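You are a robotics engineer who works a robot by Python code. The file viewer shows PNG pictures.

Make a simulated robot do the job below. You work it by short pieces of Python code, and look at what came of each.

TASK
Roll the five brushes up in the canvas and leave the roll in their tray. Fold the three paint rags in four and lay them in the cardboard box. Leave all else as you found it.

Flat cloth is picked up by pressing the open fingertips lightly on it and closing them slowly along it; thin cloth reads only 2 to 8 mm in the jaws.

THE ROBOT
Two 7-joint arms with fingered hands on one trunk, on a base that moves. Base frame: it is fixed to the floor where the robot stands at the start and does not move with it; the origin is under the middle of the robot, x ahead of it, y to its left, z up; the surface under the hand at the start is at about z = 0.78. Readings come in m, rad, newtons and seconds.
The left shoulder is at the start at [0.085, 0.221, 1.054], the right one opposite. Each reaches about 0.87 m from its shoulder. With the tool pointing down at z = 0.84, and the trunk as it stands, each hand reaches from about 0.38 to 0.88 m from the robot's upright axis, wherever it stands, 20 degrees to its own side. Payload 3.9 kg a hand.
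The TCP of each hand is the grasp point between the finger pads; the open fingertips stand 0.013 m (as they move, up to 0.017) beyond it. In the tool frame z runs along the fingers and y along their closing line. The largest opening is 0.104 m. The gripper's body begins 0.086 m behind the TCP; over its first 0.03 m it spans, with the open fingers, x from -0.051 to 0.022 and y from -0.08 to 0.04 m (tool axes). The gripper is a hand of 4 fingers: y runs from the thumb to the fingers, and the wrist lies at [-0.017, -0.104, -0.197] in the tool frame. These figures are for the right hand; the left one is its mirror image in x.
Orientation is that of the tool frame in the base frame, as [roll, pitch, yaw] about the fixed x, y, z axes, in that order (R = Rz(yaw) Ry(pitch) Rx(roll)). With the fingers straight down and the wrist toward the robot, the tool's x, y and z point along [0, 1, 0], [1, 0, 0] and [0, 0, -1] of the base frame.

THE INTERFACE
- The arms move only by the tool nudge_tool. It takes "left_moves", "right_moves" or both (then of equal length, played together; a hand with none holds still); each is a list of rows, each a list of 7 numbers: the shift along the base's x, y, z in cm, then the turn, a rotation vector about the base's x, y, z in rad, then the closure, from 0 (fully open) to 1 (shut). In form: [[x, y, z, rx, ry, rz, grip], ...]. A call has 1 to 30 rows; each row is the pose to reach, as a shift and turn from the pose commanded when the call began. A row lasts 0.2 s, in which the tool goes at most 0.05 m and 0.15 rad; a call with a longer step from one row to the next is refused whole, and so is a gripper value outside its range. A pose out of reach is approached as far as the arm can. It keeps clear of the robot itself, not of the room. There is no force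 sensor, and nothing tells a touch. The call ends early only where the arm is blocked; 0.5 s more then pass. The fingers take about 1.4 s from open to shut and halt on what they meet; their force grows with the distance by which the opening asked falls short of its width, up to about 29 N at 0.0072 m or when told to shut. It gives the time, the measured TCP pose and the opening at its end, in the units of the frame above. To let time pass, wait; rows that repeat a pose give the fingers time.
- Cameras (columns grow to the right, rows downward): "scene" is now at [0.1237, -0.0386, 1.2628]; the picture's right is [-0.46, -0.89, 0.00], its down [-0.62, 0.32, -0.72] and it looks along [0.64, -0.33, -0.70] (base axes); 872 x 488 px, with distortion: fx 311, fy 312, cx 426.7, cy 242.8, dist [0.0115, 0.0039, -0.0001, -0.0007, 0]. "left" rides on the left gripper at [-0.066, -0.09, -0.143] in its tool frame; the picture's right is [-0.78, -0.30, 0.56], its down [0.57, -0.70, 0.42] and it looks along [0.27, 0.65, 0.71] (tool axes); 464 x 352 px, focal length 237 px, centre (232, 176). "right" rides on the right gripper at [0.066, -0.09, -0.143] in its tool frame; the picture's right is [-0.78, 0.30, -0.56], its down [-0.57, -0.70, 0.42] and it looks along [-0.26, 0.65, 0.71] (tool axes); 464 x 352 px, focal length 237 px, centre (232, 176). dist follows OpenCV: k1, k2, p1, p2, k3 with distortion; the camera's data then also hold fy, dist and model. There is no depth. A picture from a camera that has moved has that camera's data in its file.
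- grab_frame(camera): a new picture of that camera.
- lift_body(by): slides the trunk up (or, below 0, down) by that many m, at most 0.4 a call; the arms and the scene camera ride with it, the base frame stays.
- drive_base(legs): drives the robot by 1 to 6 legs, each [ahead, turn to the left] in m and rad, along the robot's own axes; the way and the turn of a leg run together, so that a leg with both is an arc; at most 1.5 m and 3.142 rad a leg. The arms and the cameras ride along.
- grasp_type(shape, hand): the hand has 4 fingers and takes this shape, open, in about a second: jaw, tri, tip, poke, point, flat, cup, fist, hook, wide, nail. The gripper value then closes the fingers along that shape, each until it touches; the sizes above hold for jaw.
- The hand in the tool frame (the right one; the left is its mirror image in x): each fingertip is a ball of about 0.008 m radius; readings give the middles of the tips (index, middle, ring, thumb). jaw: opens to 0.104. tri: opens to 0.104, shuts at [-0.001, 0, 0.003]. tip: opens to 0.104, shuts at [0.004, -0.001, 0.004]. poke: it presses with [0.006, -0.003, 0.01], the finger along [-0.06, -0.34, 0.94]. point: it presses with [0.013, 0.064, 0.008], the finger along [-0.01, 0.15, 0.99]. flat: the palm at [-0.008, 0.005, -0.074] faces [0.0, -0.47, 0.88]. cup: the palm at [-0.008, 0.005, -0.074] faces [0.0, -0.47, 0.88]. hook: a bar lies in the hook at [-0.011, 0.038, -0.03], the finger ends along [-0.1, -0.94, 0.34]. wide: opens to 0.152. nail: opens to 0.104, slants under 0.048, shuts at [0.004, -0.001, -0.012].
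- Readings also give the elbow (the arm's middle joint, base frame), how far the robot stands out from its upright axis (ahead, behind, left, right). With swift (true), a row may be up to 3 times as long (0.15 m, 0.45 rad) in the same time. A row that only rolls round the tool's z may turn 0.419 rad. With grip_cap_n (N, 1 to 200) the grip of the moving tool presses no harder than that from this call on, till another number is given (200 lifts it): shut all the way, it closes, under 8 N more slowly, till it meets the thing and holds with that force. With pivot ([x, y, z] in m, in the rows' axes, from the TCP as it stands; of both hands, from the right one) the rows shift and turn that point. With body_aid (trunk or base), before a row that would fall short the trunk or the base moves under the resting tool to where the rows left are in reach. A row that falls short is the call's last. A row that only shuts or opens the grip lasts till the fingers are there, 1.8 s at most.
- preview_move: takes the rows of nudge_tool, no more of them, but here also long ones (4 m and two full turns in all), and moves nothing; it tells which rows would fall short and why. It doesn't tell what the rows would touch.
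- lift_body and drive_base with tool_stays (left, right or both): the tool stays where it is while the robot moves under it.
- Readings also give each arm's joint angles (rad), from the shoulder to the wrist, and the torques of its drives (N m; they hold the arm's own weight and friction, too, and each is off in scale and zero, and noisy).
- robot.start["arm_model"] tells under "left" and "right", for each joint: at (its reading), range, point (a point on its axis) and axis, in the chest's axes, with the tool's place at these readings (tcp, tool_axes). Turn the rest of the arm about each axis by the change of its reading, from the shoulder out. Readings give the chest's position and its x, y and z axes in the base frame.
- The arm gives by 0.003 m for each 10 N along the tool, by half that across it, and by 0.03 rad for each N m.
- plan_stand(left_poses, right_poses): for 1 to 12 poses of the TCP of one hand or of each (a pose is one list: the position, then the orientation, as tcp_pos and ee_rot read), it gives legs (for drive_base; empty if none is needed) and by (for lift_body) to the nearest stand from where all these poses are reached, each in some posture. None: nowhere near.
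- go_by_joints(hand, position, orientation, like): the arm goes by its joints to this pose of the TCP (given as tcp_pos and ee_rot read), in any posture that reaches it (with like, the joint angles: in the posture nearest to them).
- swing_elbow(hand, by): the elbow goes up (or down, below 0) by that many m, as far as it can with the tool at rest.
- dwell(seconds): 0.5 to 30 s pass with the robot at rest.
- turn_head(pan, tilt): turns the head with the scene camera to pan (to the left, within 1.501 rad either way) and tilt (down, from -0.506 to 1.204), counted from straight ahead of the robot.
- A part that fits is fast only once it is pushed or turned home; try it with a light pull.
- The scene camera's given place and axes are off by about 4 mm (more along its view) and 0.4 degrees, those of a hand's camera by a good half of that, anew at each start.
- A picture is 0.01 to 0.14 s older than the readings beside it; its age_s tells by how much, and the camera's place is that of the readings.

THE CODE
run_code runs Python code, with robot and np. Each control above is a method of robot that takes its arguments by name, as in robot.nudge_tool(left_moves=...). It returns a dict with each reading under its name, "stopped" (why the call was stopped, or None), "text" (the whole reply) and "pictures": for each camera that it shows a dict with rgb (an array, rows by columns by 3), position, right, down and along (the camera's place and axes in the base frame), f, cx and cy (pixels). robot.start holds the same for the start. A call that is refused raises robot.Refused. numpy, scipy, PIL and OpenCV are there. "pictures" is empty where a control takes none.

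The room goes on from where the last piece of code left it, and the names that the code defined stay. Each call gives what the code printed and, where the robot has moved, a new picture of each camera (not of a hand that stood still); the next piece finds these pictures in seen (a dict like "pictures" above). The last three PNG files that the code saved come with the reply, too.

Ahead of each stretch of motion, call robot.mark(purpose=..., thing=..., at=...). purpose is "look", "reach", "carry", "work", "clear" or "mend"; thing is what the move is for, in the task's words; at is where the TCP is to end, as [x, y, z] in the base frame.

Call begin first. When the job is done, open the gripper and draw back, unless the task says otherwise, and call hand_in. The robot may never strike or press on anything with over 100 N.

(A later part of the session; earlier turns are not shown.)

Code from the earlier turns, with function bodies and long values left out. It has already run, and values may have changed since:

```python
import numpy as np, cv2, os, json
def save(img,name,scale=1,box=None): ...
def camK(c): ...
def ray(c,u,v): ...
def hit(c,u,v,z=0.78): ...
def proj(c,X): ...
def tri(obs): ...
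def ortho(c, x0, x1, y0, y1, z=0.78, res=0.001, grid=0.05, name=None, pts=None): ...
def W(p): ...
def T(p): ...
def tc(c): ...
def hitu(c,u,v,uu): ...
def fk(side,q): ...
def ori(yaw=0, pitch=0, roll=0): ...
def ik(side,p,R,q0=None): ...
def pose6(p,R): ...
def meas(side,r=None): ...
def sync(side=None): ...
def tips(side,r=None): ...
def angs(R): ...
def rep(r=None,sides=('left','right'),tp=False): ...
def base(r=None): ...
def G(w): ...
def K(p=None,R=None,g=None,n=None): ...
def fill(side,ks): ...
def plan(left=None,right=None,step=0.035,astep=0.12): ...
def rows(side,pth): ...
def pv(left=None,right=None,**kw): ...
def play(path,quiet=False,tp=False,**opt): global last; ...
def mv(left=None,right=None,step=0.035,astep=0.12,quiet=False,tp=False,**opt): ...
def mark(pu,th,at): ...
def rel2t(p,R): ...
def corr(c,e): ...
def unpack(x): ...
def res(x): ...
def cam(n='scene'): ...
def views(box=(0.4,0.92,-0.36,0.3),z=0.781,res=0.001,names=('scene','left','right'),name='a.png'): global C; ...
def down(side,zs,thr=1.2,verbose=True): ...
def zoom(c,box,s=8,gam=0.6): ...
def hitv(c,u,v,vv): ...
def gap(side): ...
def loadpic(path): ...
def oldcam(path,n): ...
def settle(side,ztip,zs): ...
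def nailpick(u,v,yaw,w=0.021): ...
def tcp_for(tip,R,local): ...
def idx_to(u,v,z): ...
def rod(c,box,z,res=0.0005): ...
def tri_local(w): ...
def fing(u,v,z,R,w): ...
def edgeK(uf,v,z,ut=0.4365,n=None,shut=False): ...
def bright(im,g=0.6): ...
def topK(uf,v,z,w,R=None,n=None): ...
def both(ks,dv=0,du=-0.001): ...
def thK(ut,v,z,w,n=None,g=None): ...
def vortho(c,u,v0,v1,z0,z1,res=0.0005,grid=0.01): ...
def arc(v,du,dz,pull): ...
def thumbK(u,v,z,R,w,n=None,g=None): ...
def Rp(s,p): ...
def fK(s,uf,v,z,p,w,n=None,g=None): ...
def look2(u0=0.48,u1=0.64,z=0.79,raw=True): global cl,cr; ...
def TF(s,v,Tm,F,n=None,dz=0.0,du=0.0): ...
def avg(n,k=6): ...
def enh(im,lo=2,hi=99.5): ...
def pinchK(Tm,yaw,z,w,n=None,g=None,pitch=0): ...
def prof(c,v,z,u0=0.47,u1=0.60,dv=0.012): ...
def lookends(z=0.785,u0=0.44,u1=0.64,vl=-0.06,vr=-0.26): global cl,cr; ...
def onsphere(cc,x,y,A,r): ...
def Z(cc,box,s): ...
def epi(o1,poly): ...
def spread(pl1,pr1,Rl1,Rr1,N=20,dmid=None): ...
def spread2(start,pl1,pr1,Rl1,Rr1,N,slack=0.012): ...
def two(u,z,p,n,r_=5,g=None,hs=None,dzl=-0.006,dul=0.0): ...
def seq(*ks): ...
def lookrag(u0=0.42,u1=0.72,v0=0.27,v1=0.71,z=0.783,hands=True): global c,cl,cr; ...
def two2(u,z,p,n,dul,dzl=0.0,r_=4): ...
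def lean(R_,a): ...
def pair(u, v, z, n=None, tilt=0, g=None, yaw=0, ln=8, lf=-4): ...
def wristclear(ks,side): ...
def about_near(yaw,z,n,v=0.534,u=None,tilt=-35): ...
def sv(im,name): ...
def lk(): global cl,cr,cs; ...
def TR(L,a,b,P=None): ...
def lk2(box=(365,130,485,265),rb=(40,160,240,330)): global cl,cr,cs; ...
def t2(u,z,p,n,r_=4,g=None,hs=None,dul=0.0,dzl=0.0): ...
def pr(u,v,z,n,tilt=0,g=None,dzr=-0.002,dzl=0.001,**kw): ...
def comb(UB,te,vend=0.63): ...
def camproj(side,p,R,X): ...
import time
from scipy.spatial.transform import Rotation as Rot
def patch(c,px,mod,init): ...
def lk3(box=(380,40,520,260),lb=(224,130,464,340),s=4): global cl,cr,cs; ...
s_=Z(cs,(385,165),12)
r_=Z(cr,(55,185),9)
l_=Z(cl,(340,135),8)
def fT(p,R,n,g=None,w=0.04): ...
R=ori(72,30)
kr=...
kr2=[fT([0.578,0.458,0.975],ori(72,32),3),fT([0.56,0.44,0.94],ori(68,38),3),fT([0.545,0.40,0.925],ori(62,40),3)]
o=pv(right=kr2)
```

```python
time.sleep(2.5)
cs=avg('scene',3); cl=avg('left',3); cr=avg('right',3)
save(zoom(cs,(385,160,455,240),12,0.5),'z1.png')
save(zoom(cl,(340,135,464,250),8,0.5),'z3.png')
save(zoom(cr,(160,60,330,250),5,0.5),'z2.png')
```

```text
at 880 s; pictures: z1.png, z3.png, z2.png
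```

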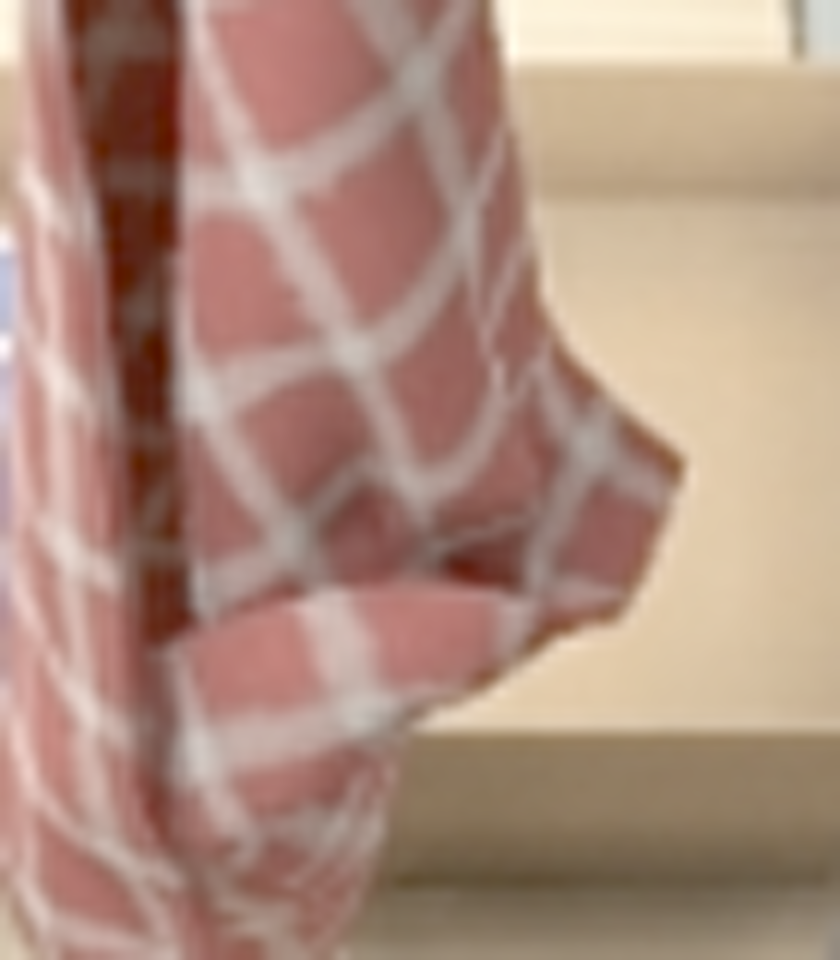

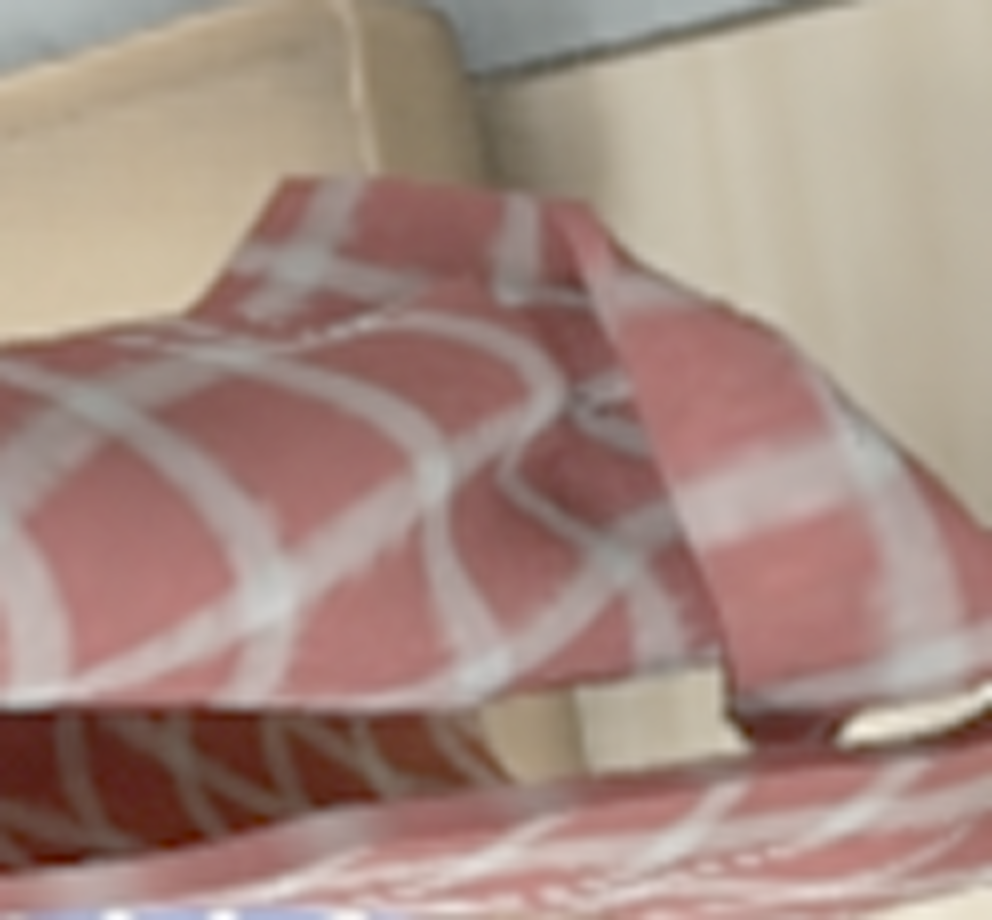

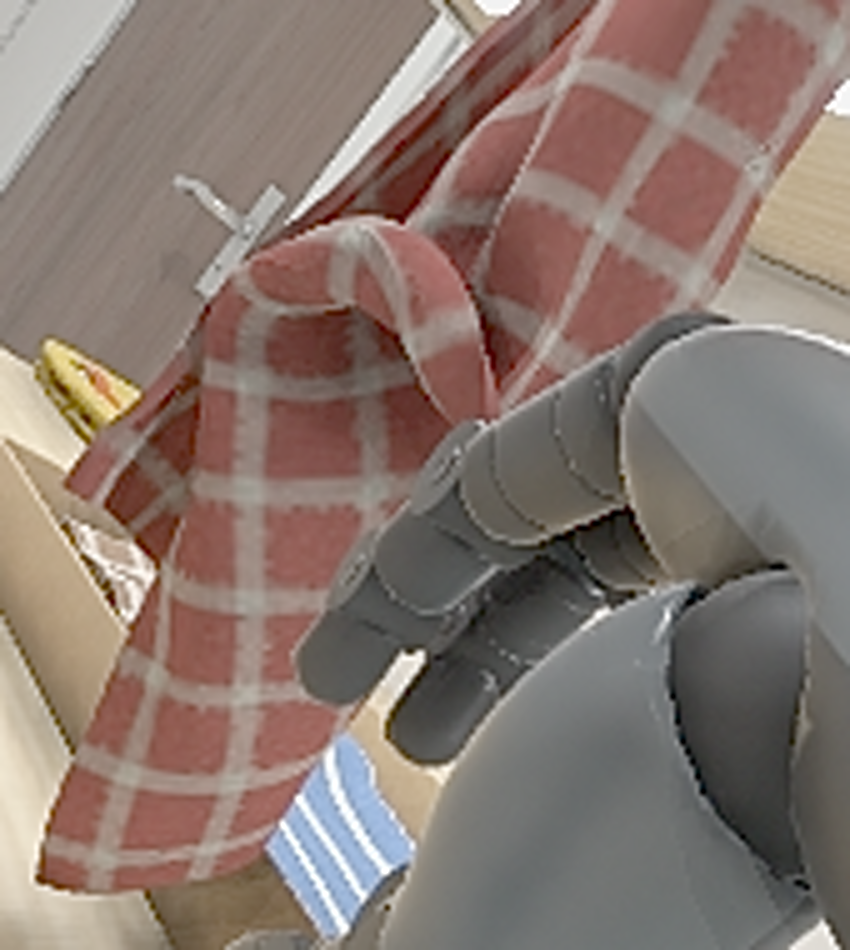

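```python
s_=Z(cs,(385,160),12); l_=Z(cl,(340,135),8)
pts=TR([('C',(685,462),(283,178)),('x00',(590,440),(310,265)),('e00',(668,495),(340,180)),('h00',(607,402),(237,262)),('x01',(535,590),(515,290)),('e01',(622,600),(520,195)),('x10',(545,365),(255,315)),('k',(420,500),(555,390)),('m',(352,352),(435,475))],s_,l_,meas('left')[0])
n=np.cross(pts['e01']-pts['C'],pts['x00']-pts['C']); print(n/np.linalg.norm(n))
```

```text
C [0.6133 0.4367 0.9689] 0.0008 0.234
x00 [0.6026 0.4534 0.9849] 0.0005 0.214
e00 [0.6031 0.4397 0.9718] 0.001 0.23
h00 [0.6164 0.4502 0.9797] 0.0006 0.22
x01 [0.5809 0.4614 0.973 ] 0.0015 0.225
e01 [0.5782 0.4477 0.9737] 0.0011 0.227
x10 [0.6023 0.4614 1.002 ] 0.0001 0.195
k [0.5584 0.4792 1.0179] 0.0013 0.181
m [0.5583 0.4889 1.0484] 0.0009 0.151
[ 0.1367  0.727  -0.6729]
at 880 s; pictures: none, as the robot has not moved
```

```python
kl=[K([0.60,0.505,1.195],ori(-120,-3,30),None,11),K([0.60,0.505,1.168],None,None,3)]
kr=[K([0.60,0.28,0.95],ori(10,-15,78),G(0.036),11),K([0.60,0.29,0.95],None,None,3)]
print(ori(10,-15,78).T.round(2))
o=pv(left=kl,right=kr); print(o['text'][:30])
if 'every row' in o['text']:
    mv(left=kl,right=kr)
lk2((355,110,495,270),(0,110,260,330))
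```

```text
[[-0.04  0.2   0.98]
 [ 0.91  0.42 -0.05]
 [-0.42  0.89 -0.2 ]]
every row is in reach
left fingertips at the last pose, as now bent (base frame): [[0.684, 0.355, 1.161], [0.699, 0.348, 1.173], [0.691, 0.366, 1.241], [0.697, 0.362, 1.17]]
right fingertips at the last pose, as now bent (base frame): [[0.674, 0.161, 0.957], [0.675, 0.157, 0.937], [0.653, 0.091, 0.932], [0.62, 0.146, 0.951]]
every row is in reach
left fin
left tcp [0.5985 0.5056 1.1702] err mm [-1.5  0.6  2.2] ypr [-119.7   -2.8   29.7] w 0.0025 elbow [0.35 0.88 1.23]
right tcp [0.5996 0.2909 0.9496] err mm [-0.4  0.9 -0.4] ypr [  9.4 -15.6  78.1] w 0.035 elbow [0.3  0.02 1.17]
at 884 s; pictures: scene, right, left, z1.png, z2.png
```

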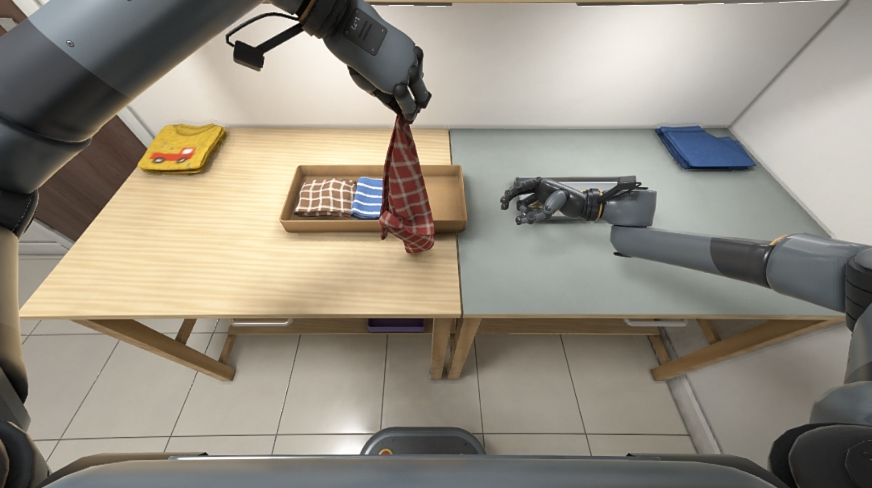

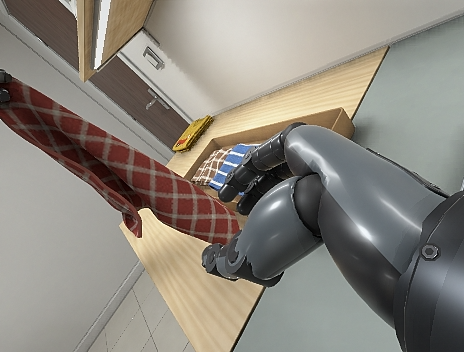

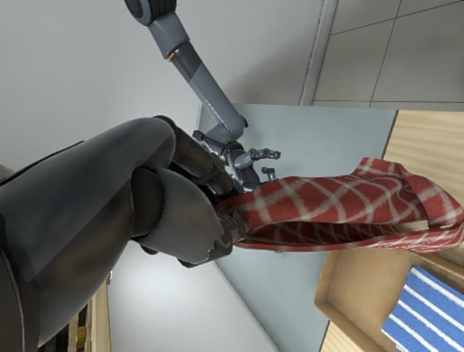

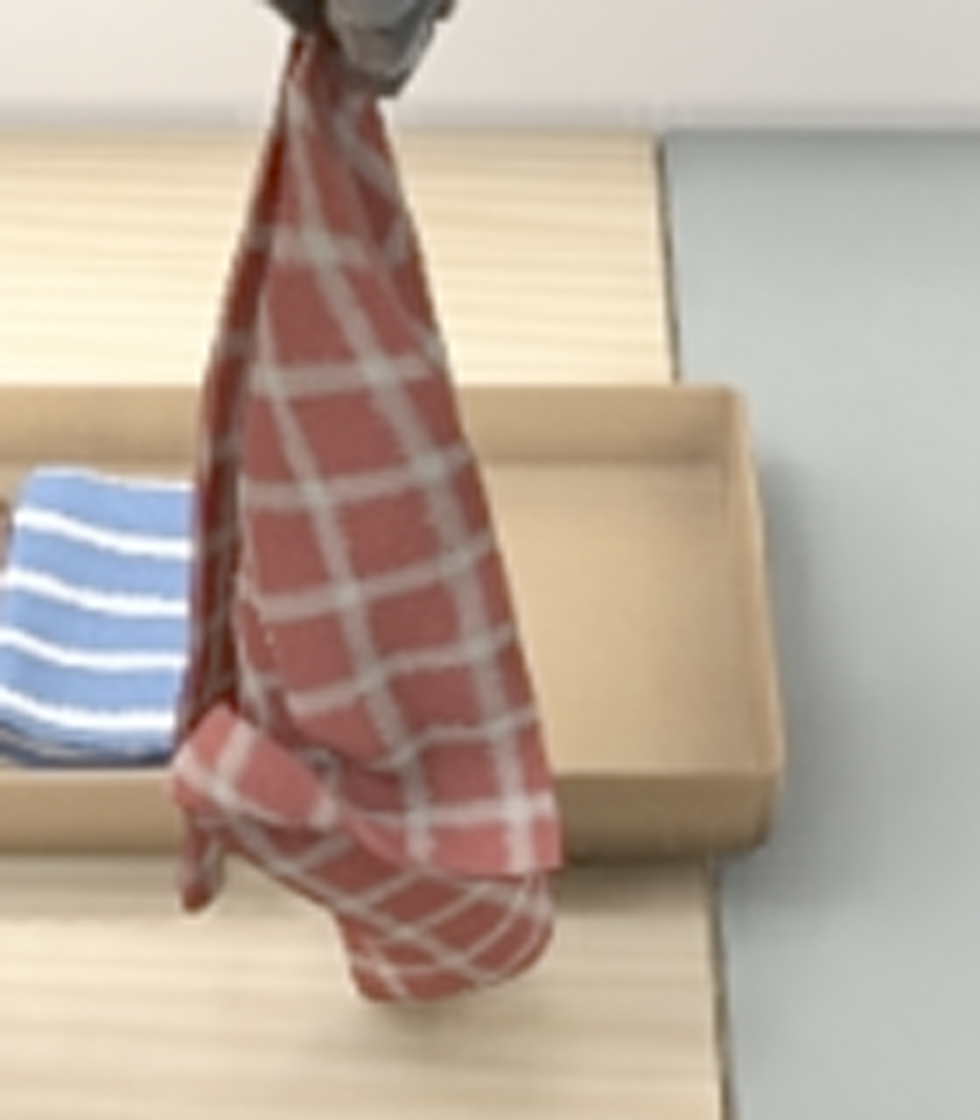

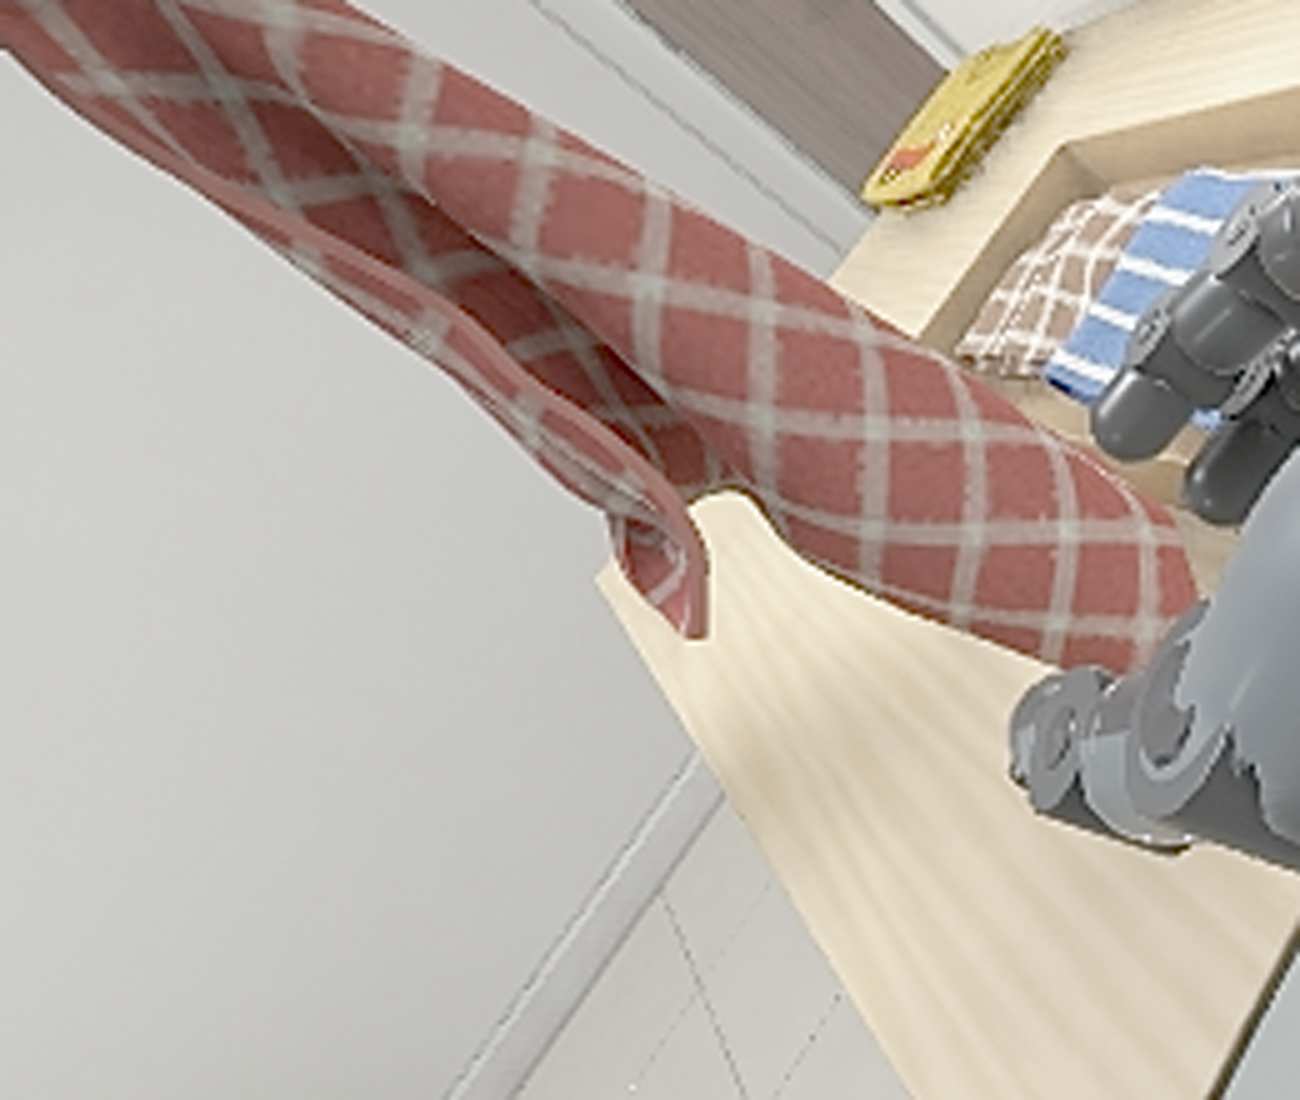

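```python
lk2((355,110,495,270),(0,110,260,330))
a=Z(cs,(355,110),7); b=Z(cr,(0,110),5)
P=meas('left')[0]
pts=TR([('C',(558,865),(700,638)),('h9',(552,803),(700,540)),('h8',(535,712),(622,478)),('h7',(510,632),(530,403))],a,b,P)
hem=[b(*q) for q in [(700,638),(703,560),(675,505),(600,435),(520,380),(440,305)]]
for p in [(556,835),(550,790),(540,735),(520,660)]:
    print(p,epi(a(*p),hem))
save(zoom(cl,(340,135,464,250),8,0.5),'z3.png')
```

```text
C [0.5389 0.4525 0.9476] 0.0002 0.236
h9 [0.5558 0.4551 0.9599] 0.0036 0.22
h8 [0.5609 0.4595 0.9866] 0.0 0.193
h7 [0.5638 0.4664 1.0142] 0.0001 0.165
(556, 835) (array([0.5459, 0.4532, 0.9525]), 0.0)
(550, 790) (array([0.5557, 0.4549, 0.96  ]), 0.0)
(540, 735) (array([0.5628, 0.4579, 0.9749]), 0.0)
(520, 660) (array([0.5666, 0.4637, 1.0008]), 0.0)
at 885 s; pictures: z1.png, z2.png, z3.png
```

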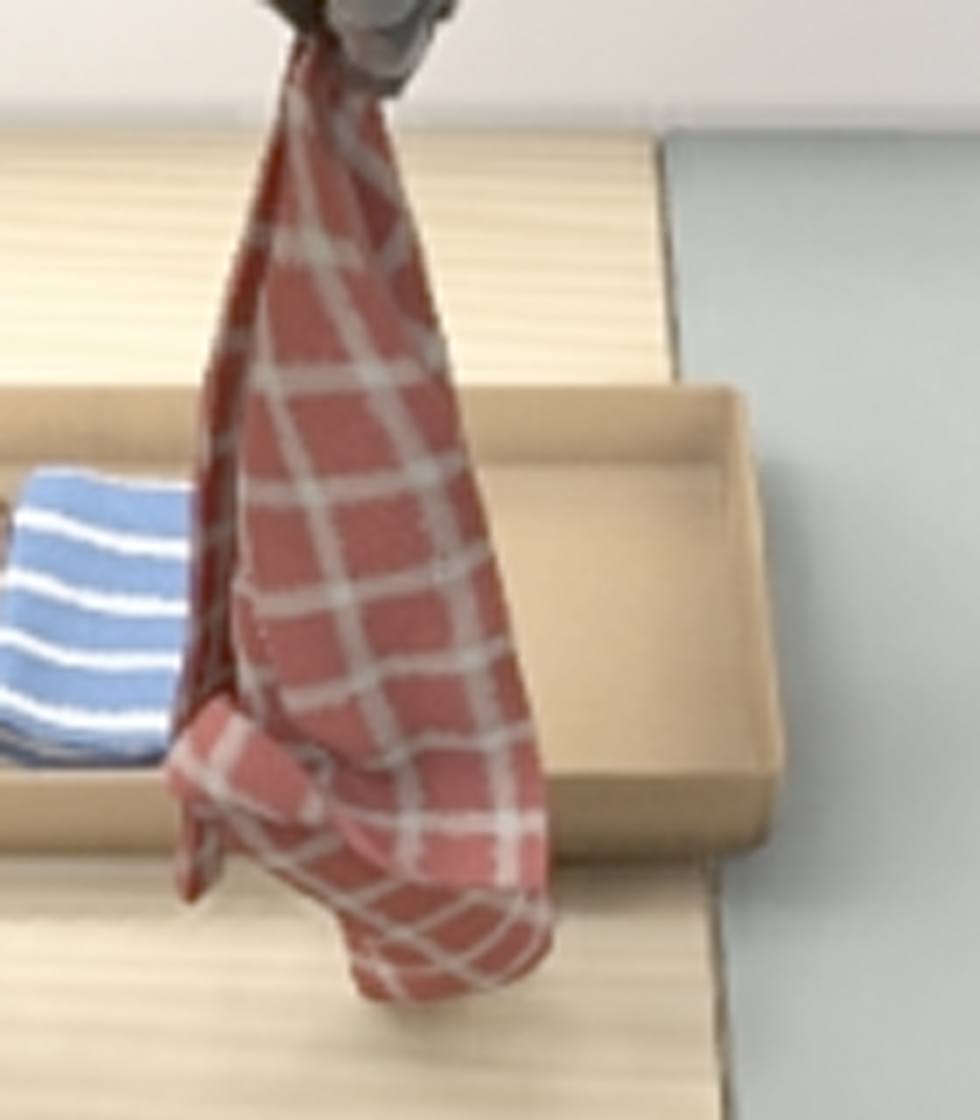

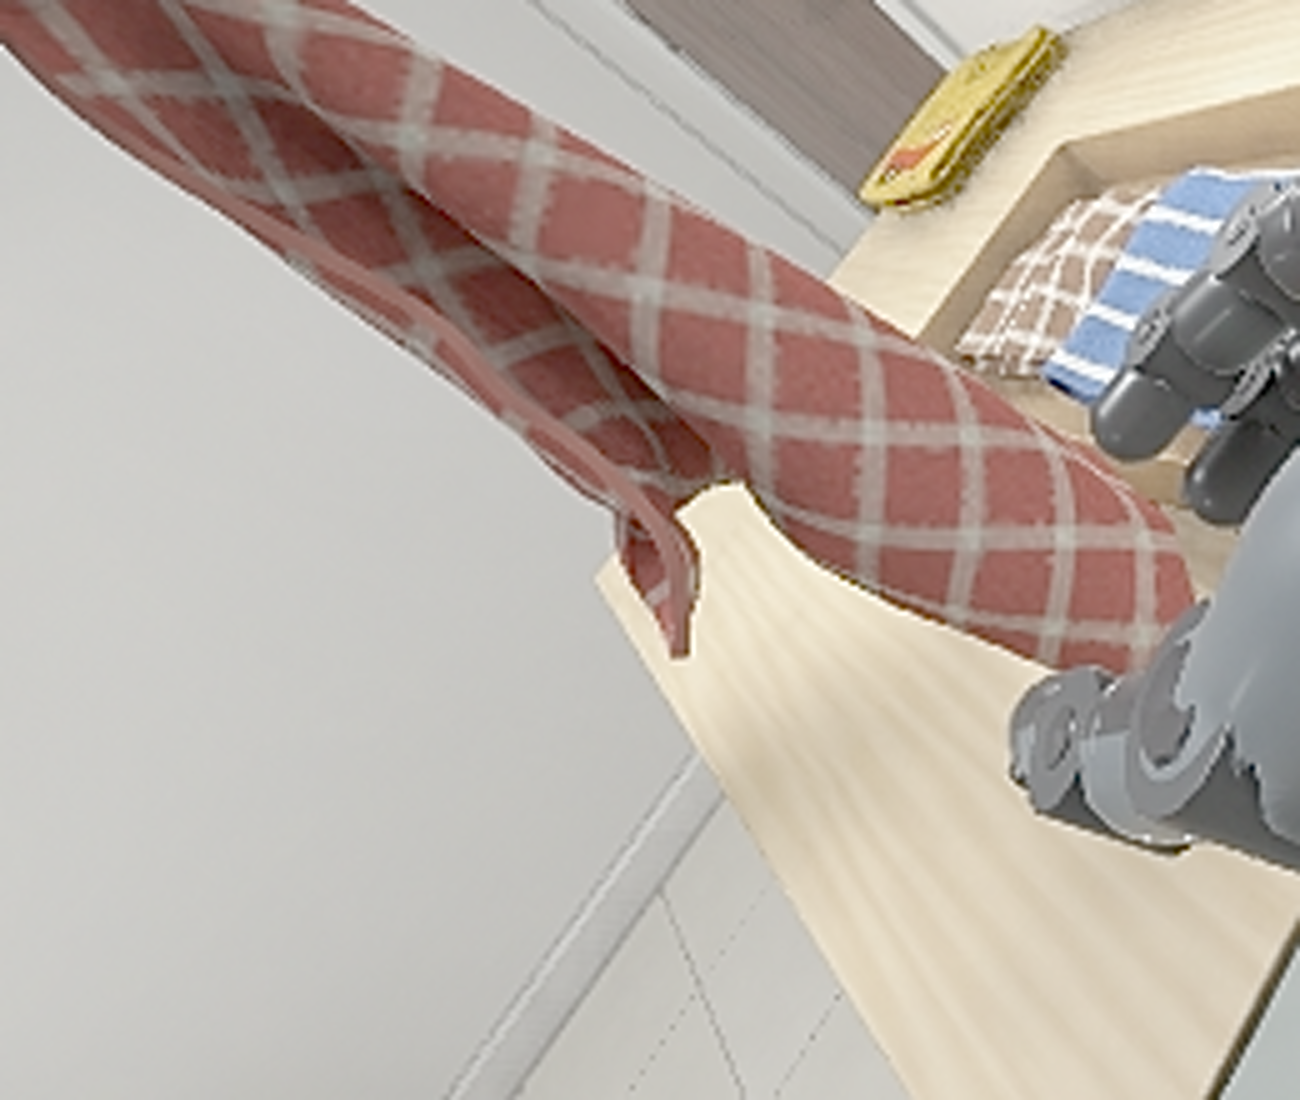

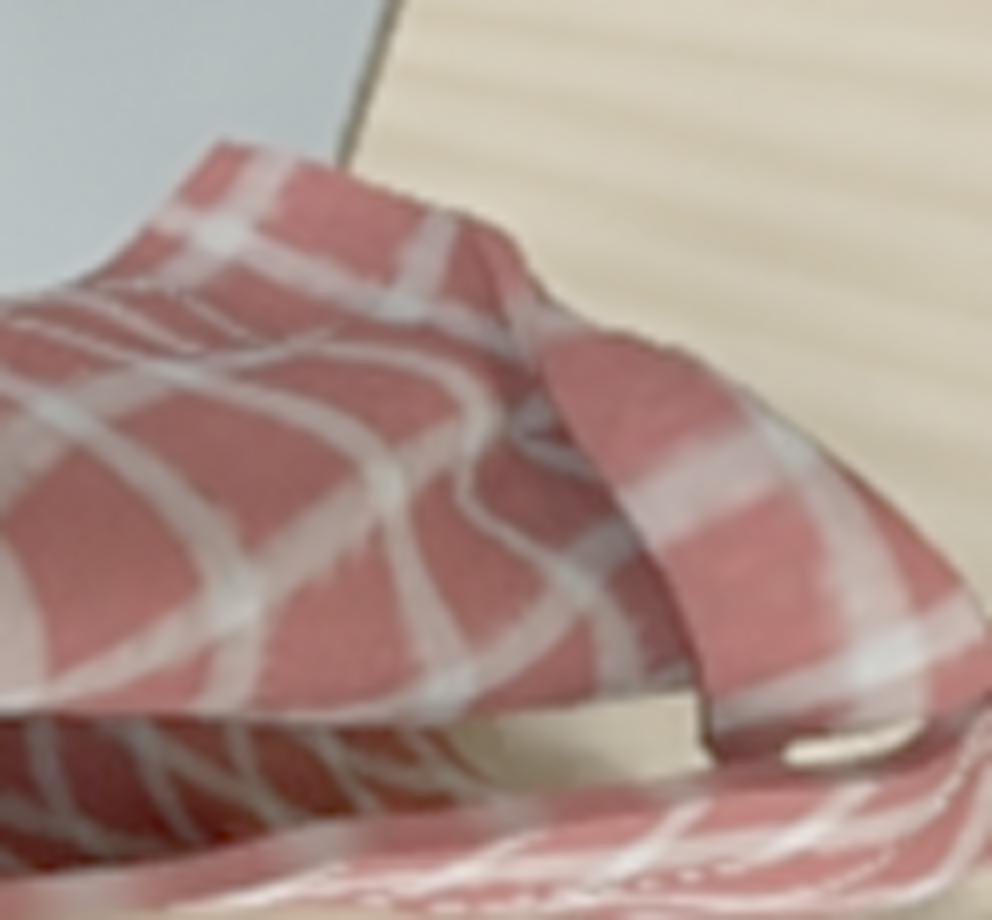

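```python
Rz_=lambda a:Rot.from_rotvec([0,0,np.radians(a)]).as_matrix()
R=ori(3,0,86)@Rz_(30)
if R[2,1]>0: R=ori(3,0,86)@Rz_(-30)
print(R.T.round(2))
PC=np.array([0.553,0.472,0.959])
mark('reach','red rag corner',list(PC))
kr=[K(PC-0.055*R[:,2],R,G(0.04),8)]
o=pv(right=kr+[K(PC,R,None,4)]); print(o['text'][:200])
if 'every row' in o['text']:
    mv(right=kr,tp=True)
    lk2((375,150,515,280),(100,110,300,330))
```

```text
[[ 0.5   0.09  0.86]
 [ 0.87  0.01 -0.5 ]
 [-0.05  1.   -0.07]]
every row is in reach
right fingertips at the last pose, as now bent (base frame): [[0.67, 0.338, 0.954], [0.66, 0.337, 0.936], [0.613, 0.287, 0.94], [0.621, 0.346, 0.972]]
every row is in reach
right fingertips at the last pose, as now bent (base frame): [[0.67, 0.338, 0.954], [0.66, 0.337, 0.936], [0.613, 0.287, 0.94], [0.621, 0.346, 0.972]]
right tcp [0.5559 0.4199 0.9627] err mm [ 0.   2.7 -0.1] ypr [-80.3 -82.1  59.9] w 0.0375 elbow [ 0.23 -0.01  1.14]
   tips [[0.5831, 0.4264, 0.9563], [0.5748, 0.4232, 0.9392], [0.5373, 0.3641, 0.944], [0.5302, 0.4233, 0.9771]] 
   q [0.478, 1.237, -1.114, 2.101, 0.693, 0.01, 2.246] tau [10.75, 6.77, 8.48, 6.06, -0.94, 0.99, -0.22]
at 888 s; pictures: scene, right, z1.png, z2.png
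```

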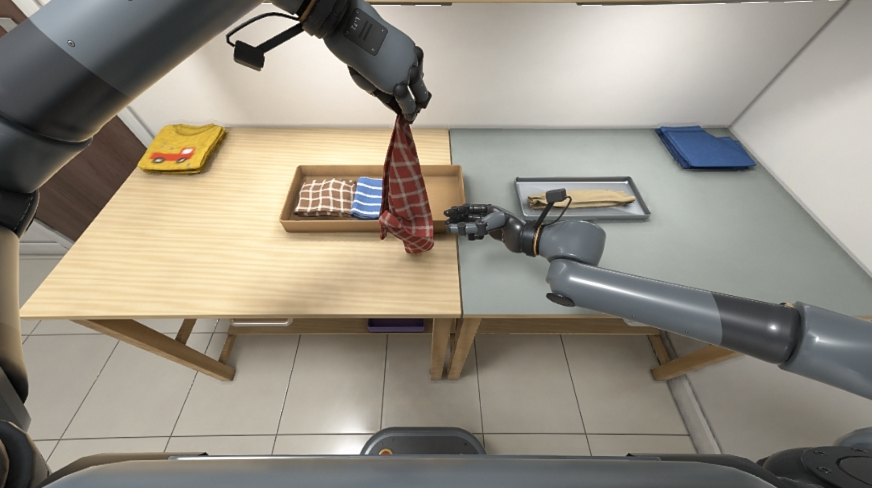

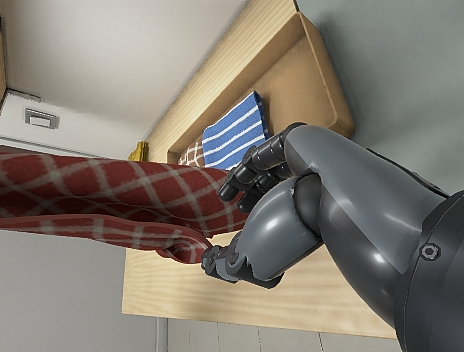

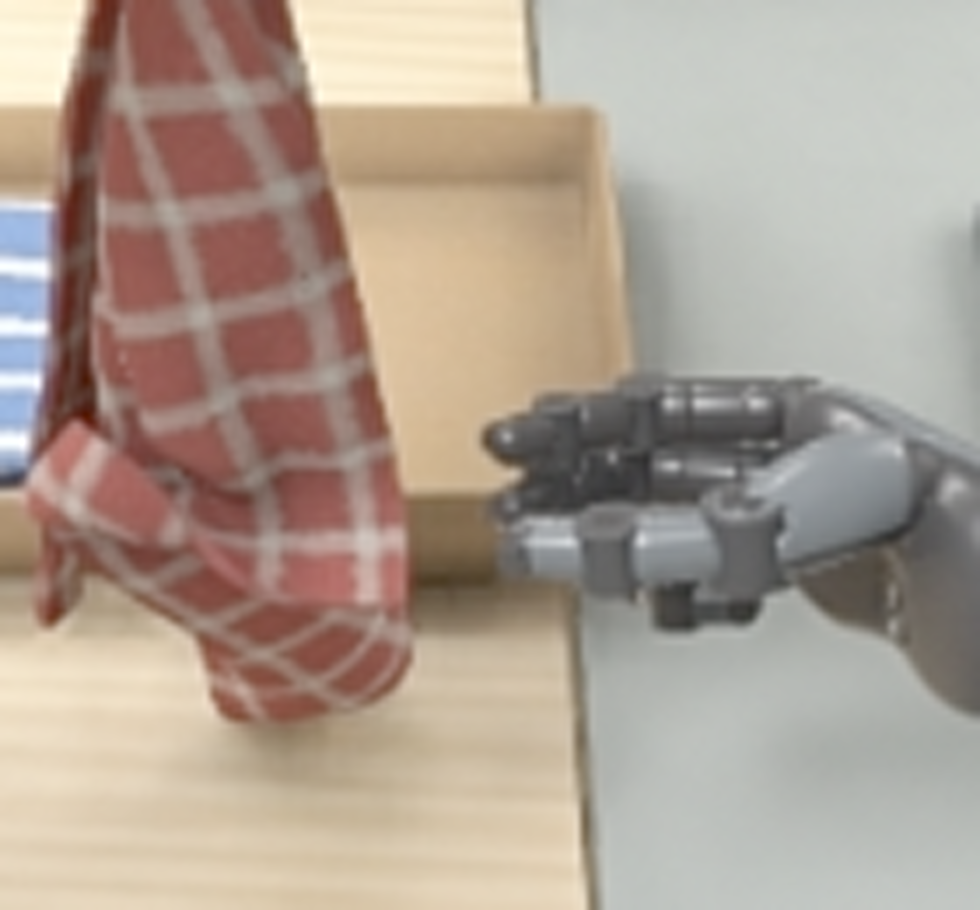

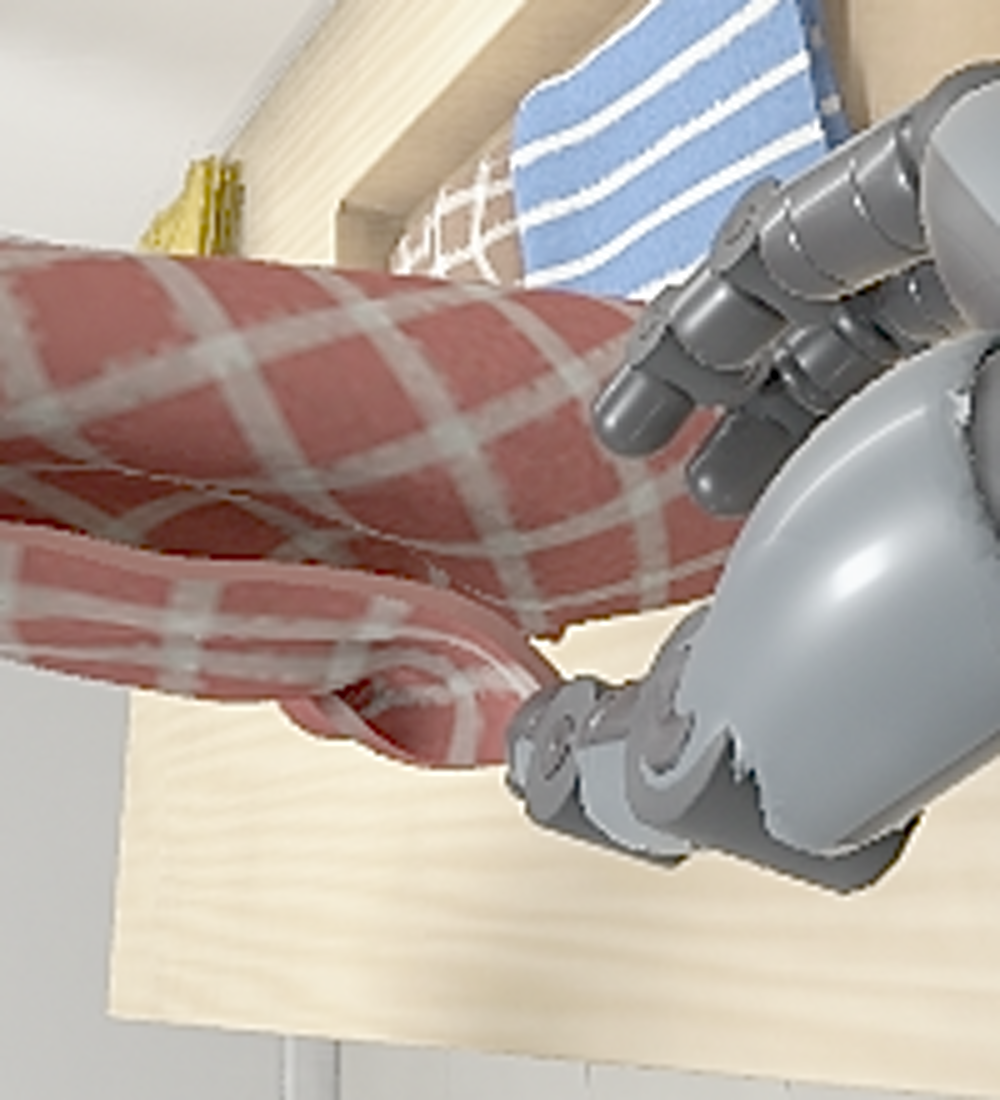

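```python
a=Z(cs,(375,150),7); b=Z(cr,(100,110),5)
pts=TR([('x00',(365,540),(515,680)),('x10',(358,458),(372,625)),('x20',(338,378),(185,622)),('x01',(268,540),(462,690))],a,b,meas('left')[0])
PC=pts['x00']+np.array([0.001,0.001,0.002]); print(PC)
if np.linalg.norm(PC-[0.553,0.472,0.959])<0.016:
    kr=[K(PC+[0,-0.002,0],R,None,5),K(None,None,1.0,4)]
    mv(right=kr,tp=True)
    lk2((375,150,515,280),(100,110,300,330))
```

```text
x00 [0.547  0.4671 0.9571] 0.0003 0.222
x10 [0.5558 0.4694 0.9833] 0.001 0.195
x20 [0.5565 0.4745 1.0136] 0.0009 0.165
x01 [0.5496 0.494  0.953 ] 0.0007 0.223
[0.548  0.4681 0.9591]
right tcp [0.5496 0.4657 0.9585] err mm [ 1.6 -0.4 -0.6] ypr [-80.3 -82.1  59.9] w 0.0055 elbow [0.23 0.01 1.09]
   tips [[0.565, 0.47, 0.9589], [0.549, 0.4684, 0.9461], [0.531, 0.4099, 0.9398], [0.5376, 0.4687, 0.9654]] 
   q [0.382, 1.052, -1.011, 2.101, 0.607, -0.152, 2.222] tau [10.77, 4.35, 8.33, 7.96, -1.08, 0.97, -0.22]
at 891 s; pictures: scene, right, z1.png, z2.png
```

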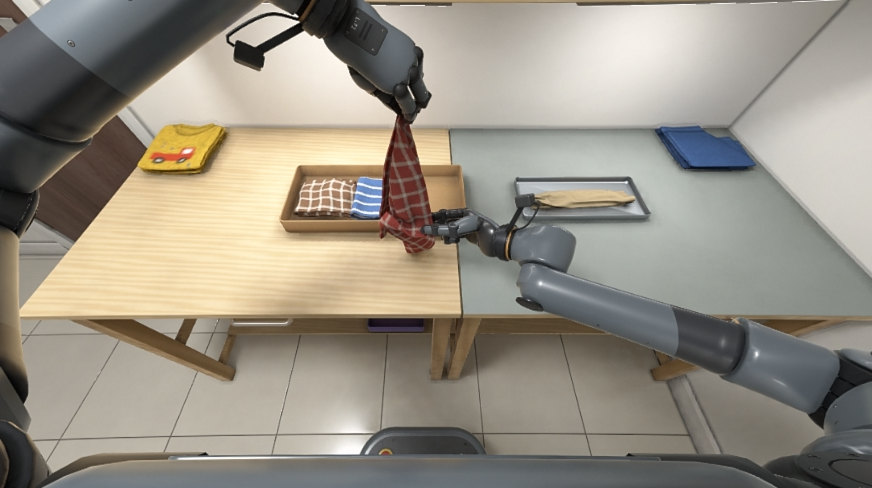

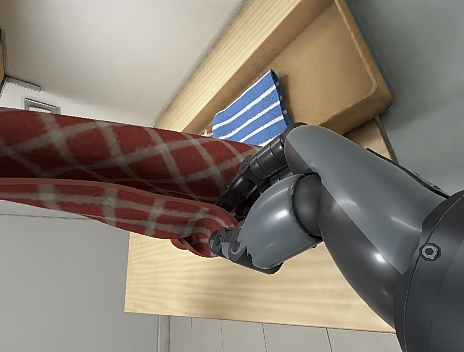

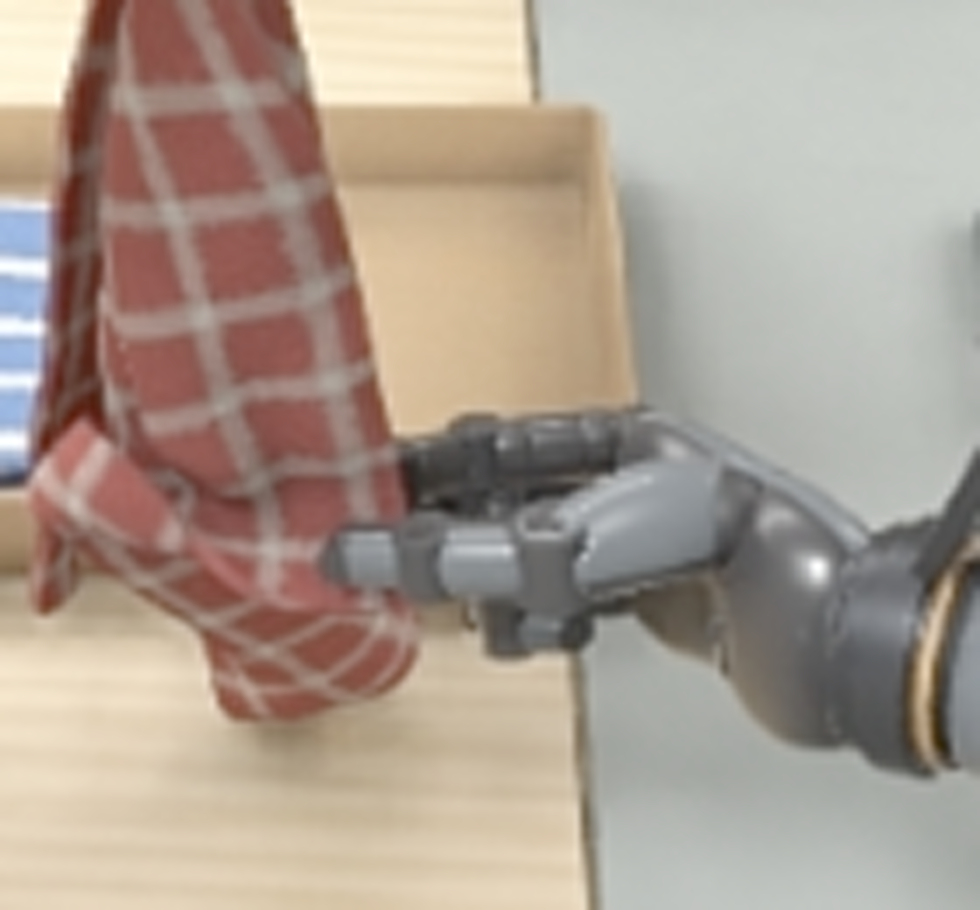

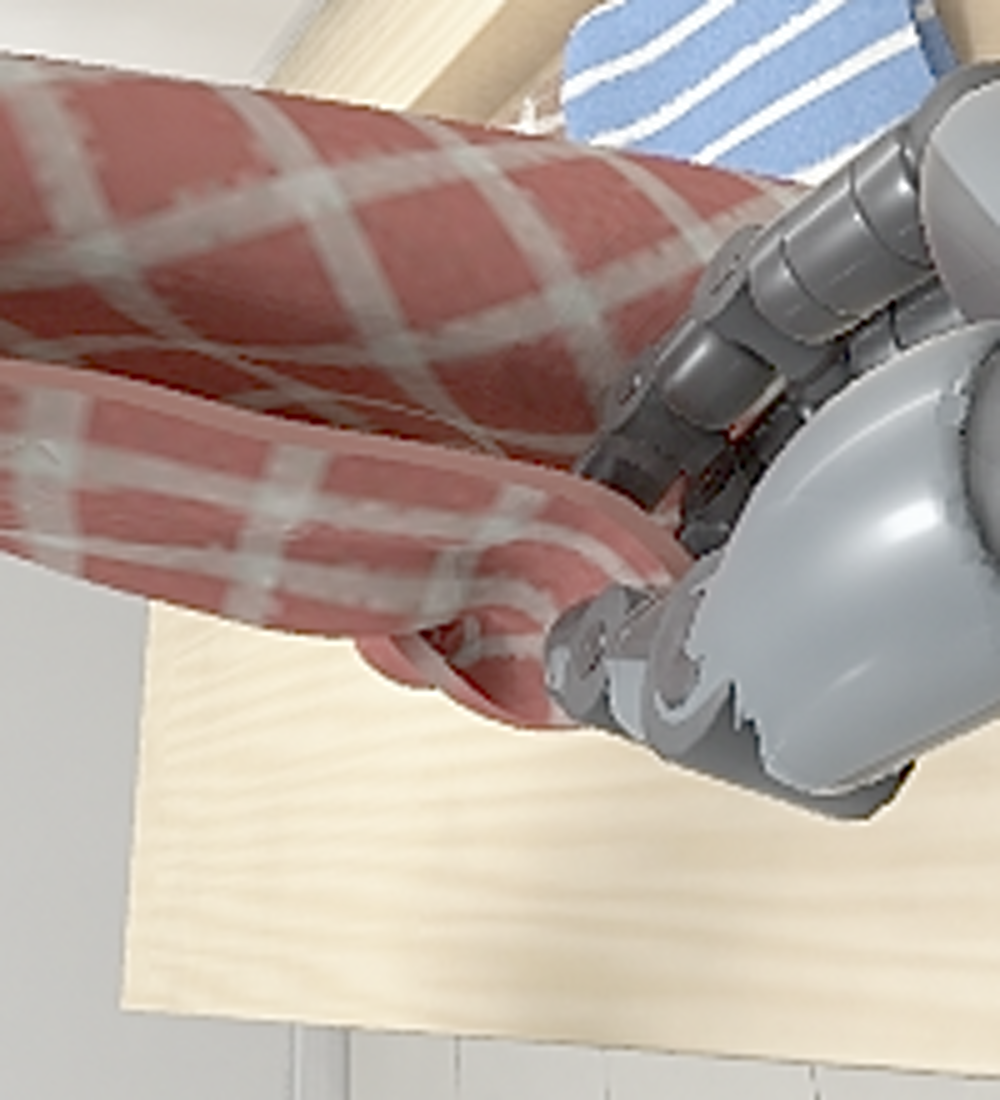

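```python
VC=0.485; HS=0.112
k=t2(0.505,1.115,-12,8)
kl=[K([0.58,0.53,1.175],ori(-75,-5,20),None,7),K([0.545,0.57,1.15],ori(-30,-8,6),None,7),k[0]]
kr=[K([0.54,0.42,0.995],ori(2,-5,65),None,7),K([0.52,0.38,1.055],ori(0,-10,35),None,7),k[1]]
print([np.linalg.norm(np.array(a_['p'])-np.array(b_['p'])).round(3) for a_,b_ in zip(kl,kr)])
o=pv(left=kl,right=kr); print(o['text'][:30])
if 'every row' in o['text']:
    mark('work','red rag',[0.505,VC,1.115])
    mv(left=kl,right=kr)
    cs=avg('scene',3); cr=avg('right',2); cl=avg('left',2)
    save(vortho(cs,0.505,0.30,0.68,0.76,1.18,res=0.0005,grid=0.02),'z1.png')
```

```text
[np.float64(0.215), np.float64(0.214), np.float64(0.224)]
every row is in reach
left fingertips at the last pose, as now bent (base frame): [[0.632, 0.46, 1.111], [0.631, 0.48, 1.112], [0.639, 0.502, 1.179], [0.621, 0.47, 1.117]]
right fingertips at the last pose, as now bent (base frame): [[0.583, 0.257, 1.111], [0.575, 0.241, 1.109], [0.575, 0.216, 1.176], [0.567, 0.255, 1.115]]
every row is in reach
left fin
left tcp [0.5027 0.5972 1.1164] err mm [-2.3  0.2  1.4] ypr [  0.3 -12.2  -4.1] w 0.0025 elbow [0.29 0.94 1.27]
right tcp [0.5035 0.3731 1.1148] err mm [-1.5  0.1 -0.2] ypr [  0.  -11.6   4.2] w 0.0002 elbow [0.3  0.02 1.31]
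at 898 s; pictures: scene, right, left, z1.png
```

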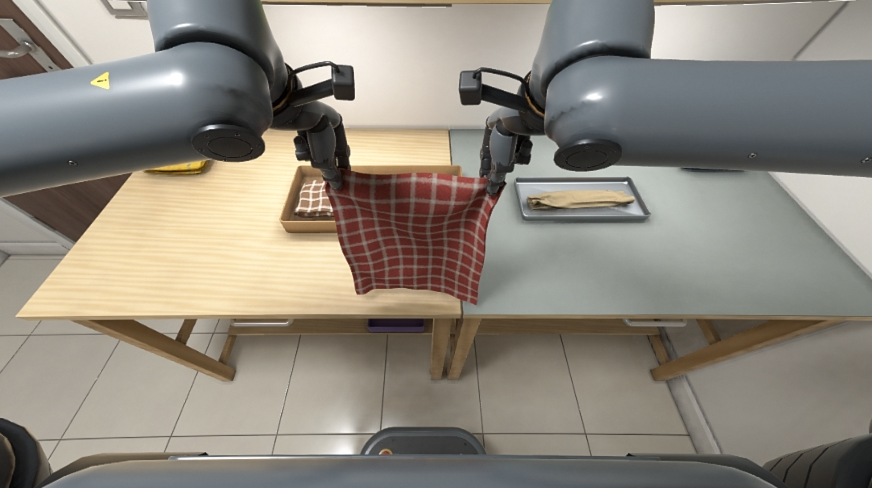

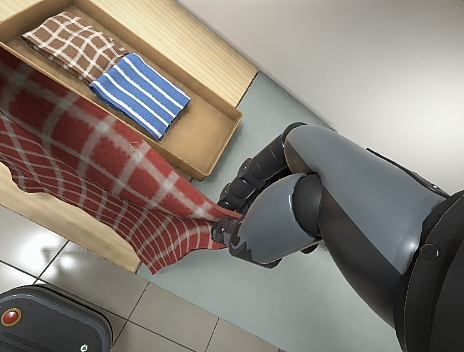

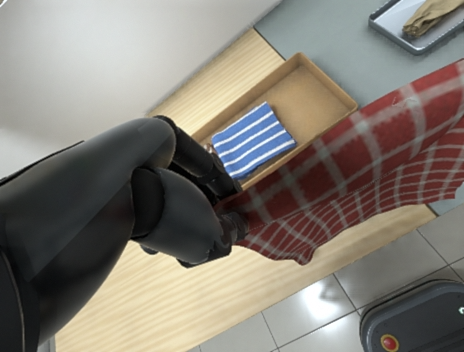

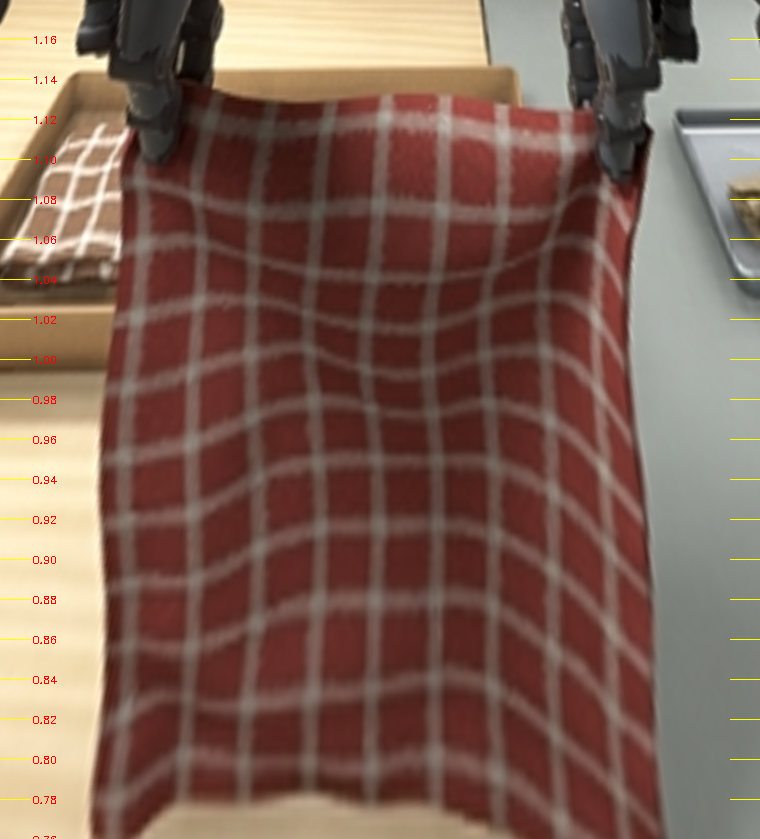

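```python
cs=avg('scene');cl=avg('left');cr=avg('right')
save(cs['rgb'],'a.png',scale=1.5)
save(np.hstack([bright(cl['rgb']),bright(cr['rgb'])]),'b.png',scale=1.5)
save(vortho(cs,0.50,0.27,0.70,0.76,1.16),'c.png')
print(cs['position'],cl['position'],cr['position'])
print(meas('left'),meas('right'))
```

```text
[0.173  0.4681 1.4303] [0.4467 0.5416 1.2772] [0.4422 0.429  1.2819]
(array([0.5027, 0.5972, 1.1164]), array([[-0.0046,  0.9773, -0.2117],
       [ 0.9975, -0.0105, -0.0703],
       [-0.0709, -0.2114, -0.9748]])) (array([0.5035, 0.3731, 1.1148]), array([[-0.0006,  0.9797, -0.2003],
       [ 0.9973,  0.0154,  0.0723],
       [ 0.0739, -0.1997, -0.9771]]))
at 901 s; pictures: a.png, b.png, c.png
```

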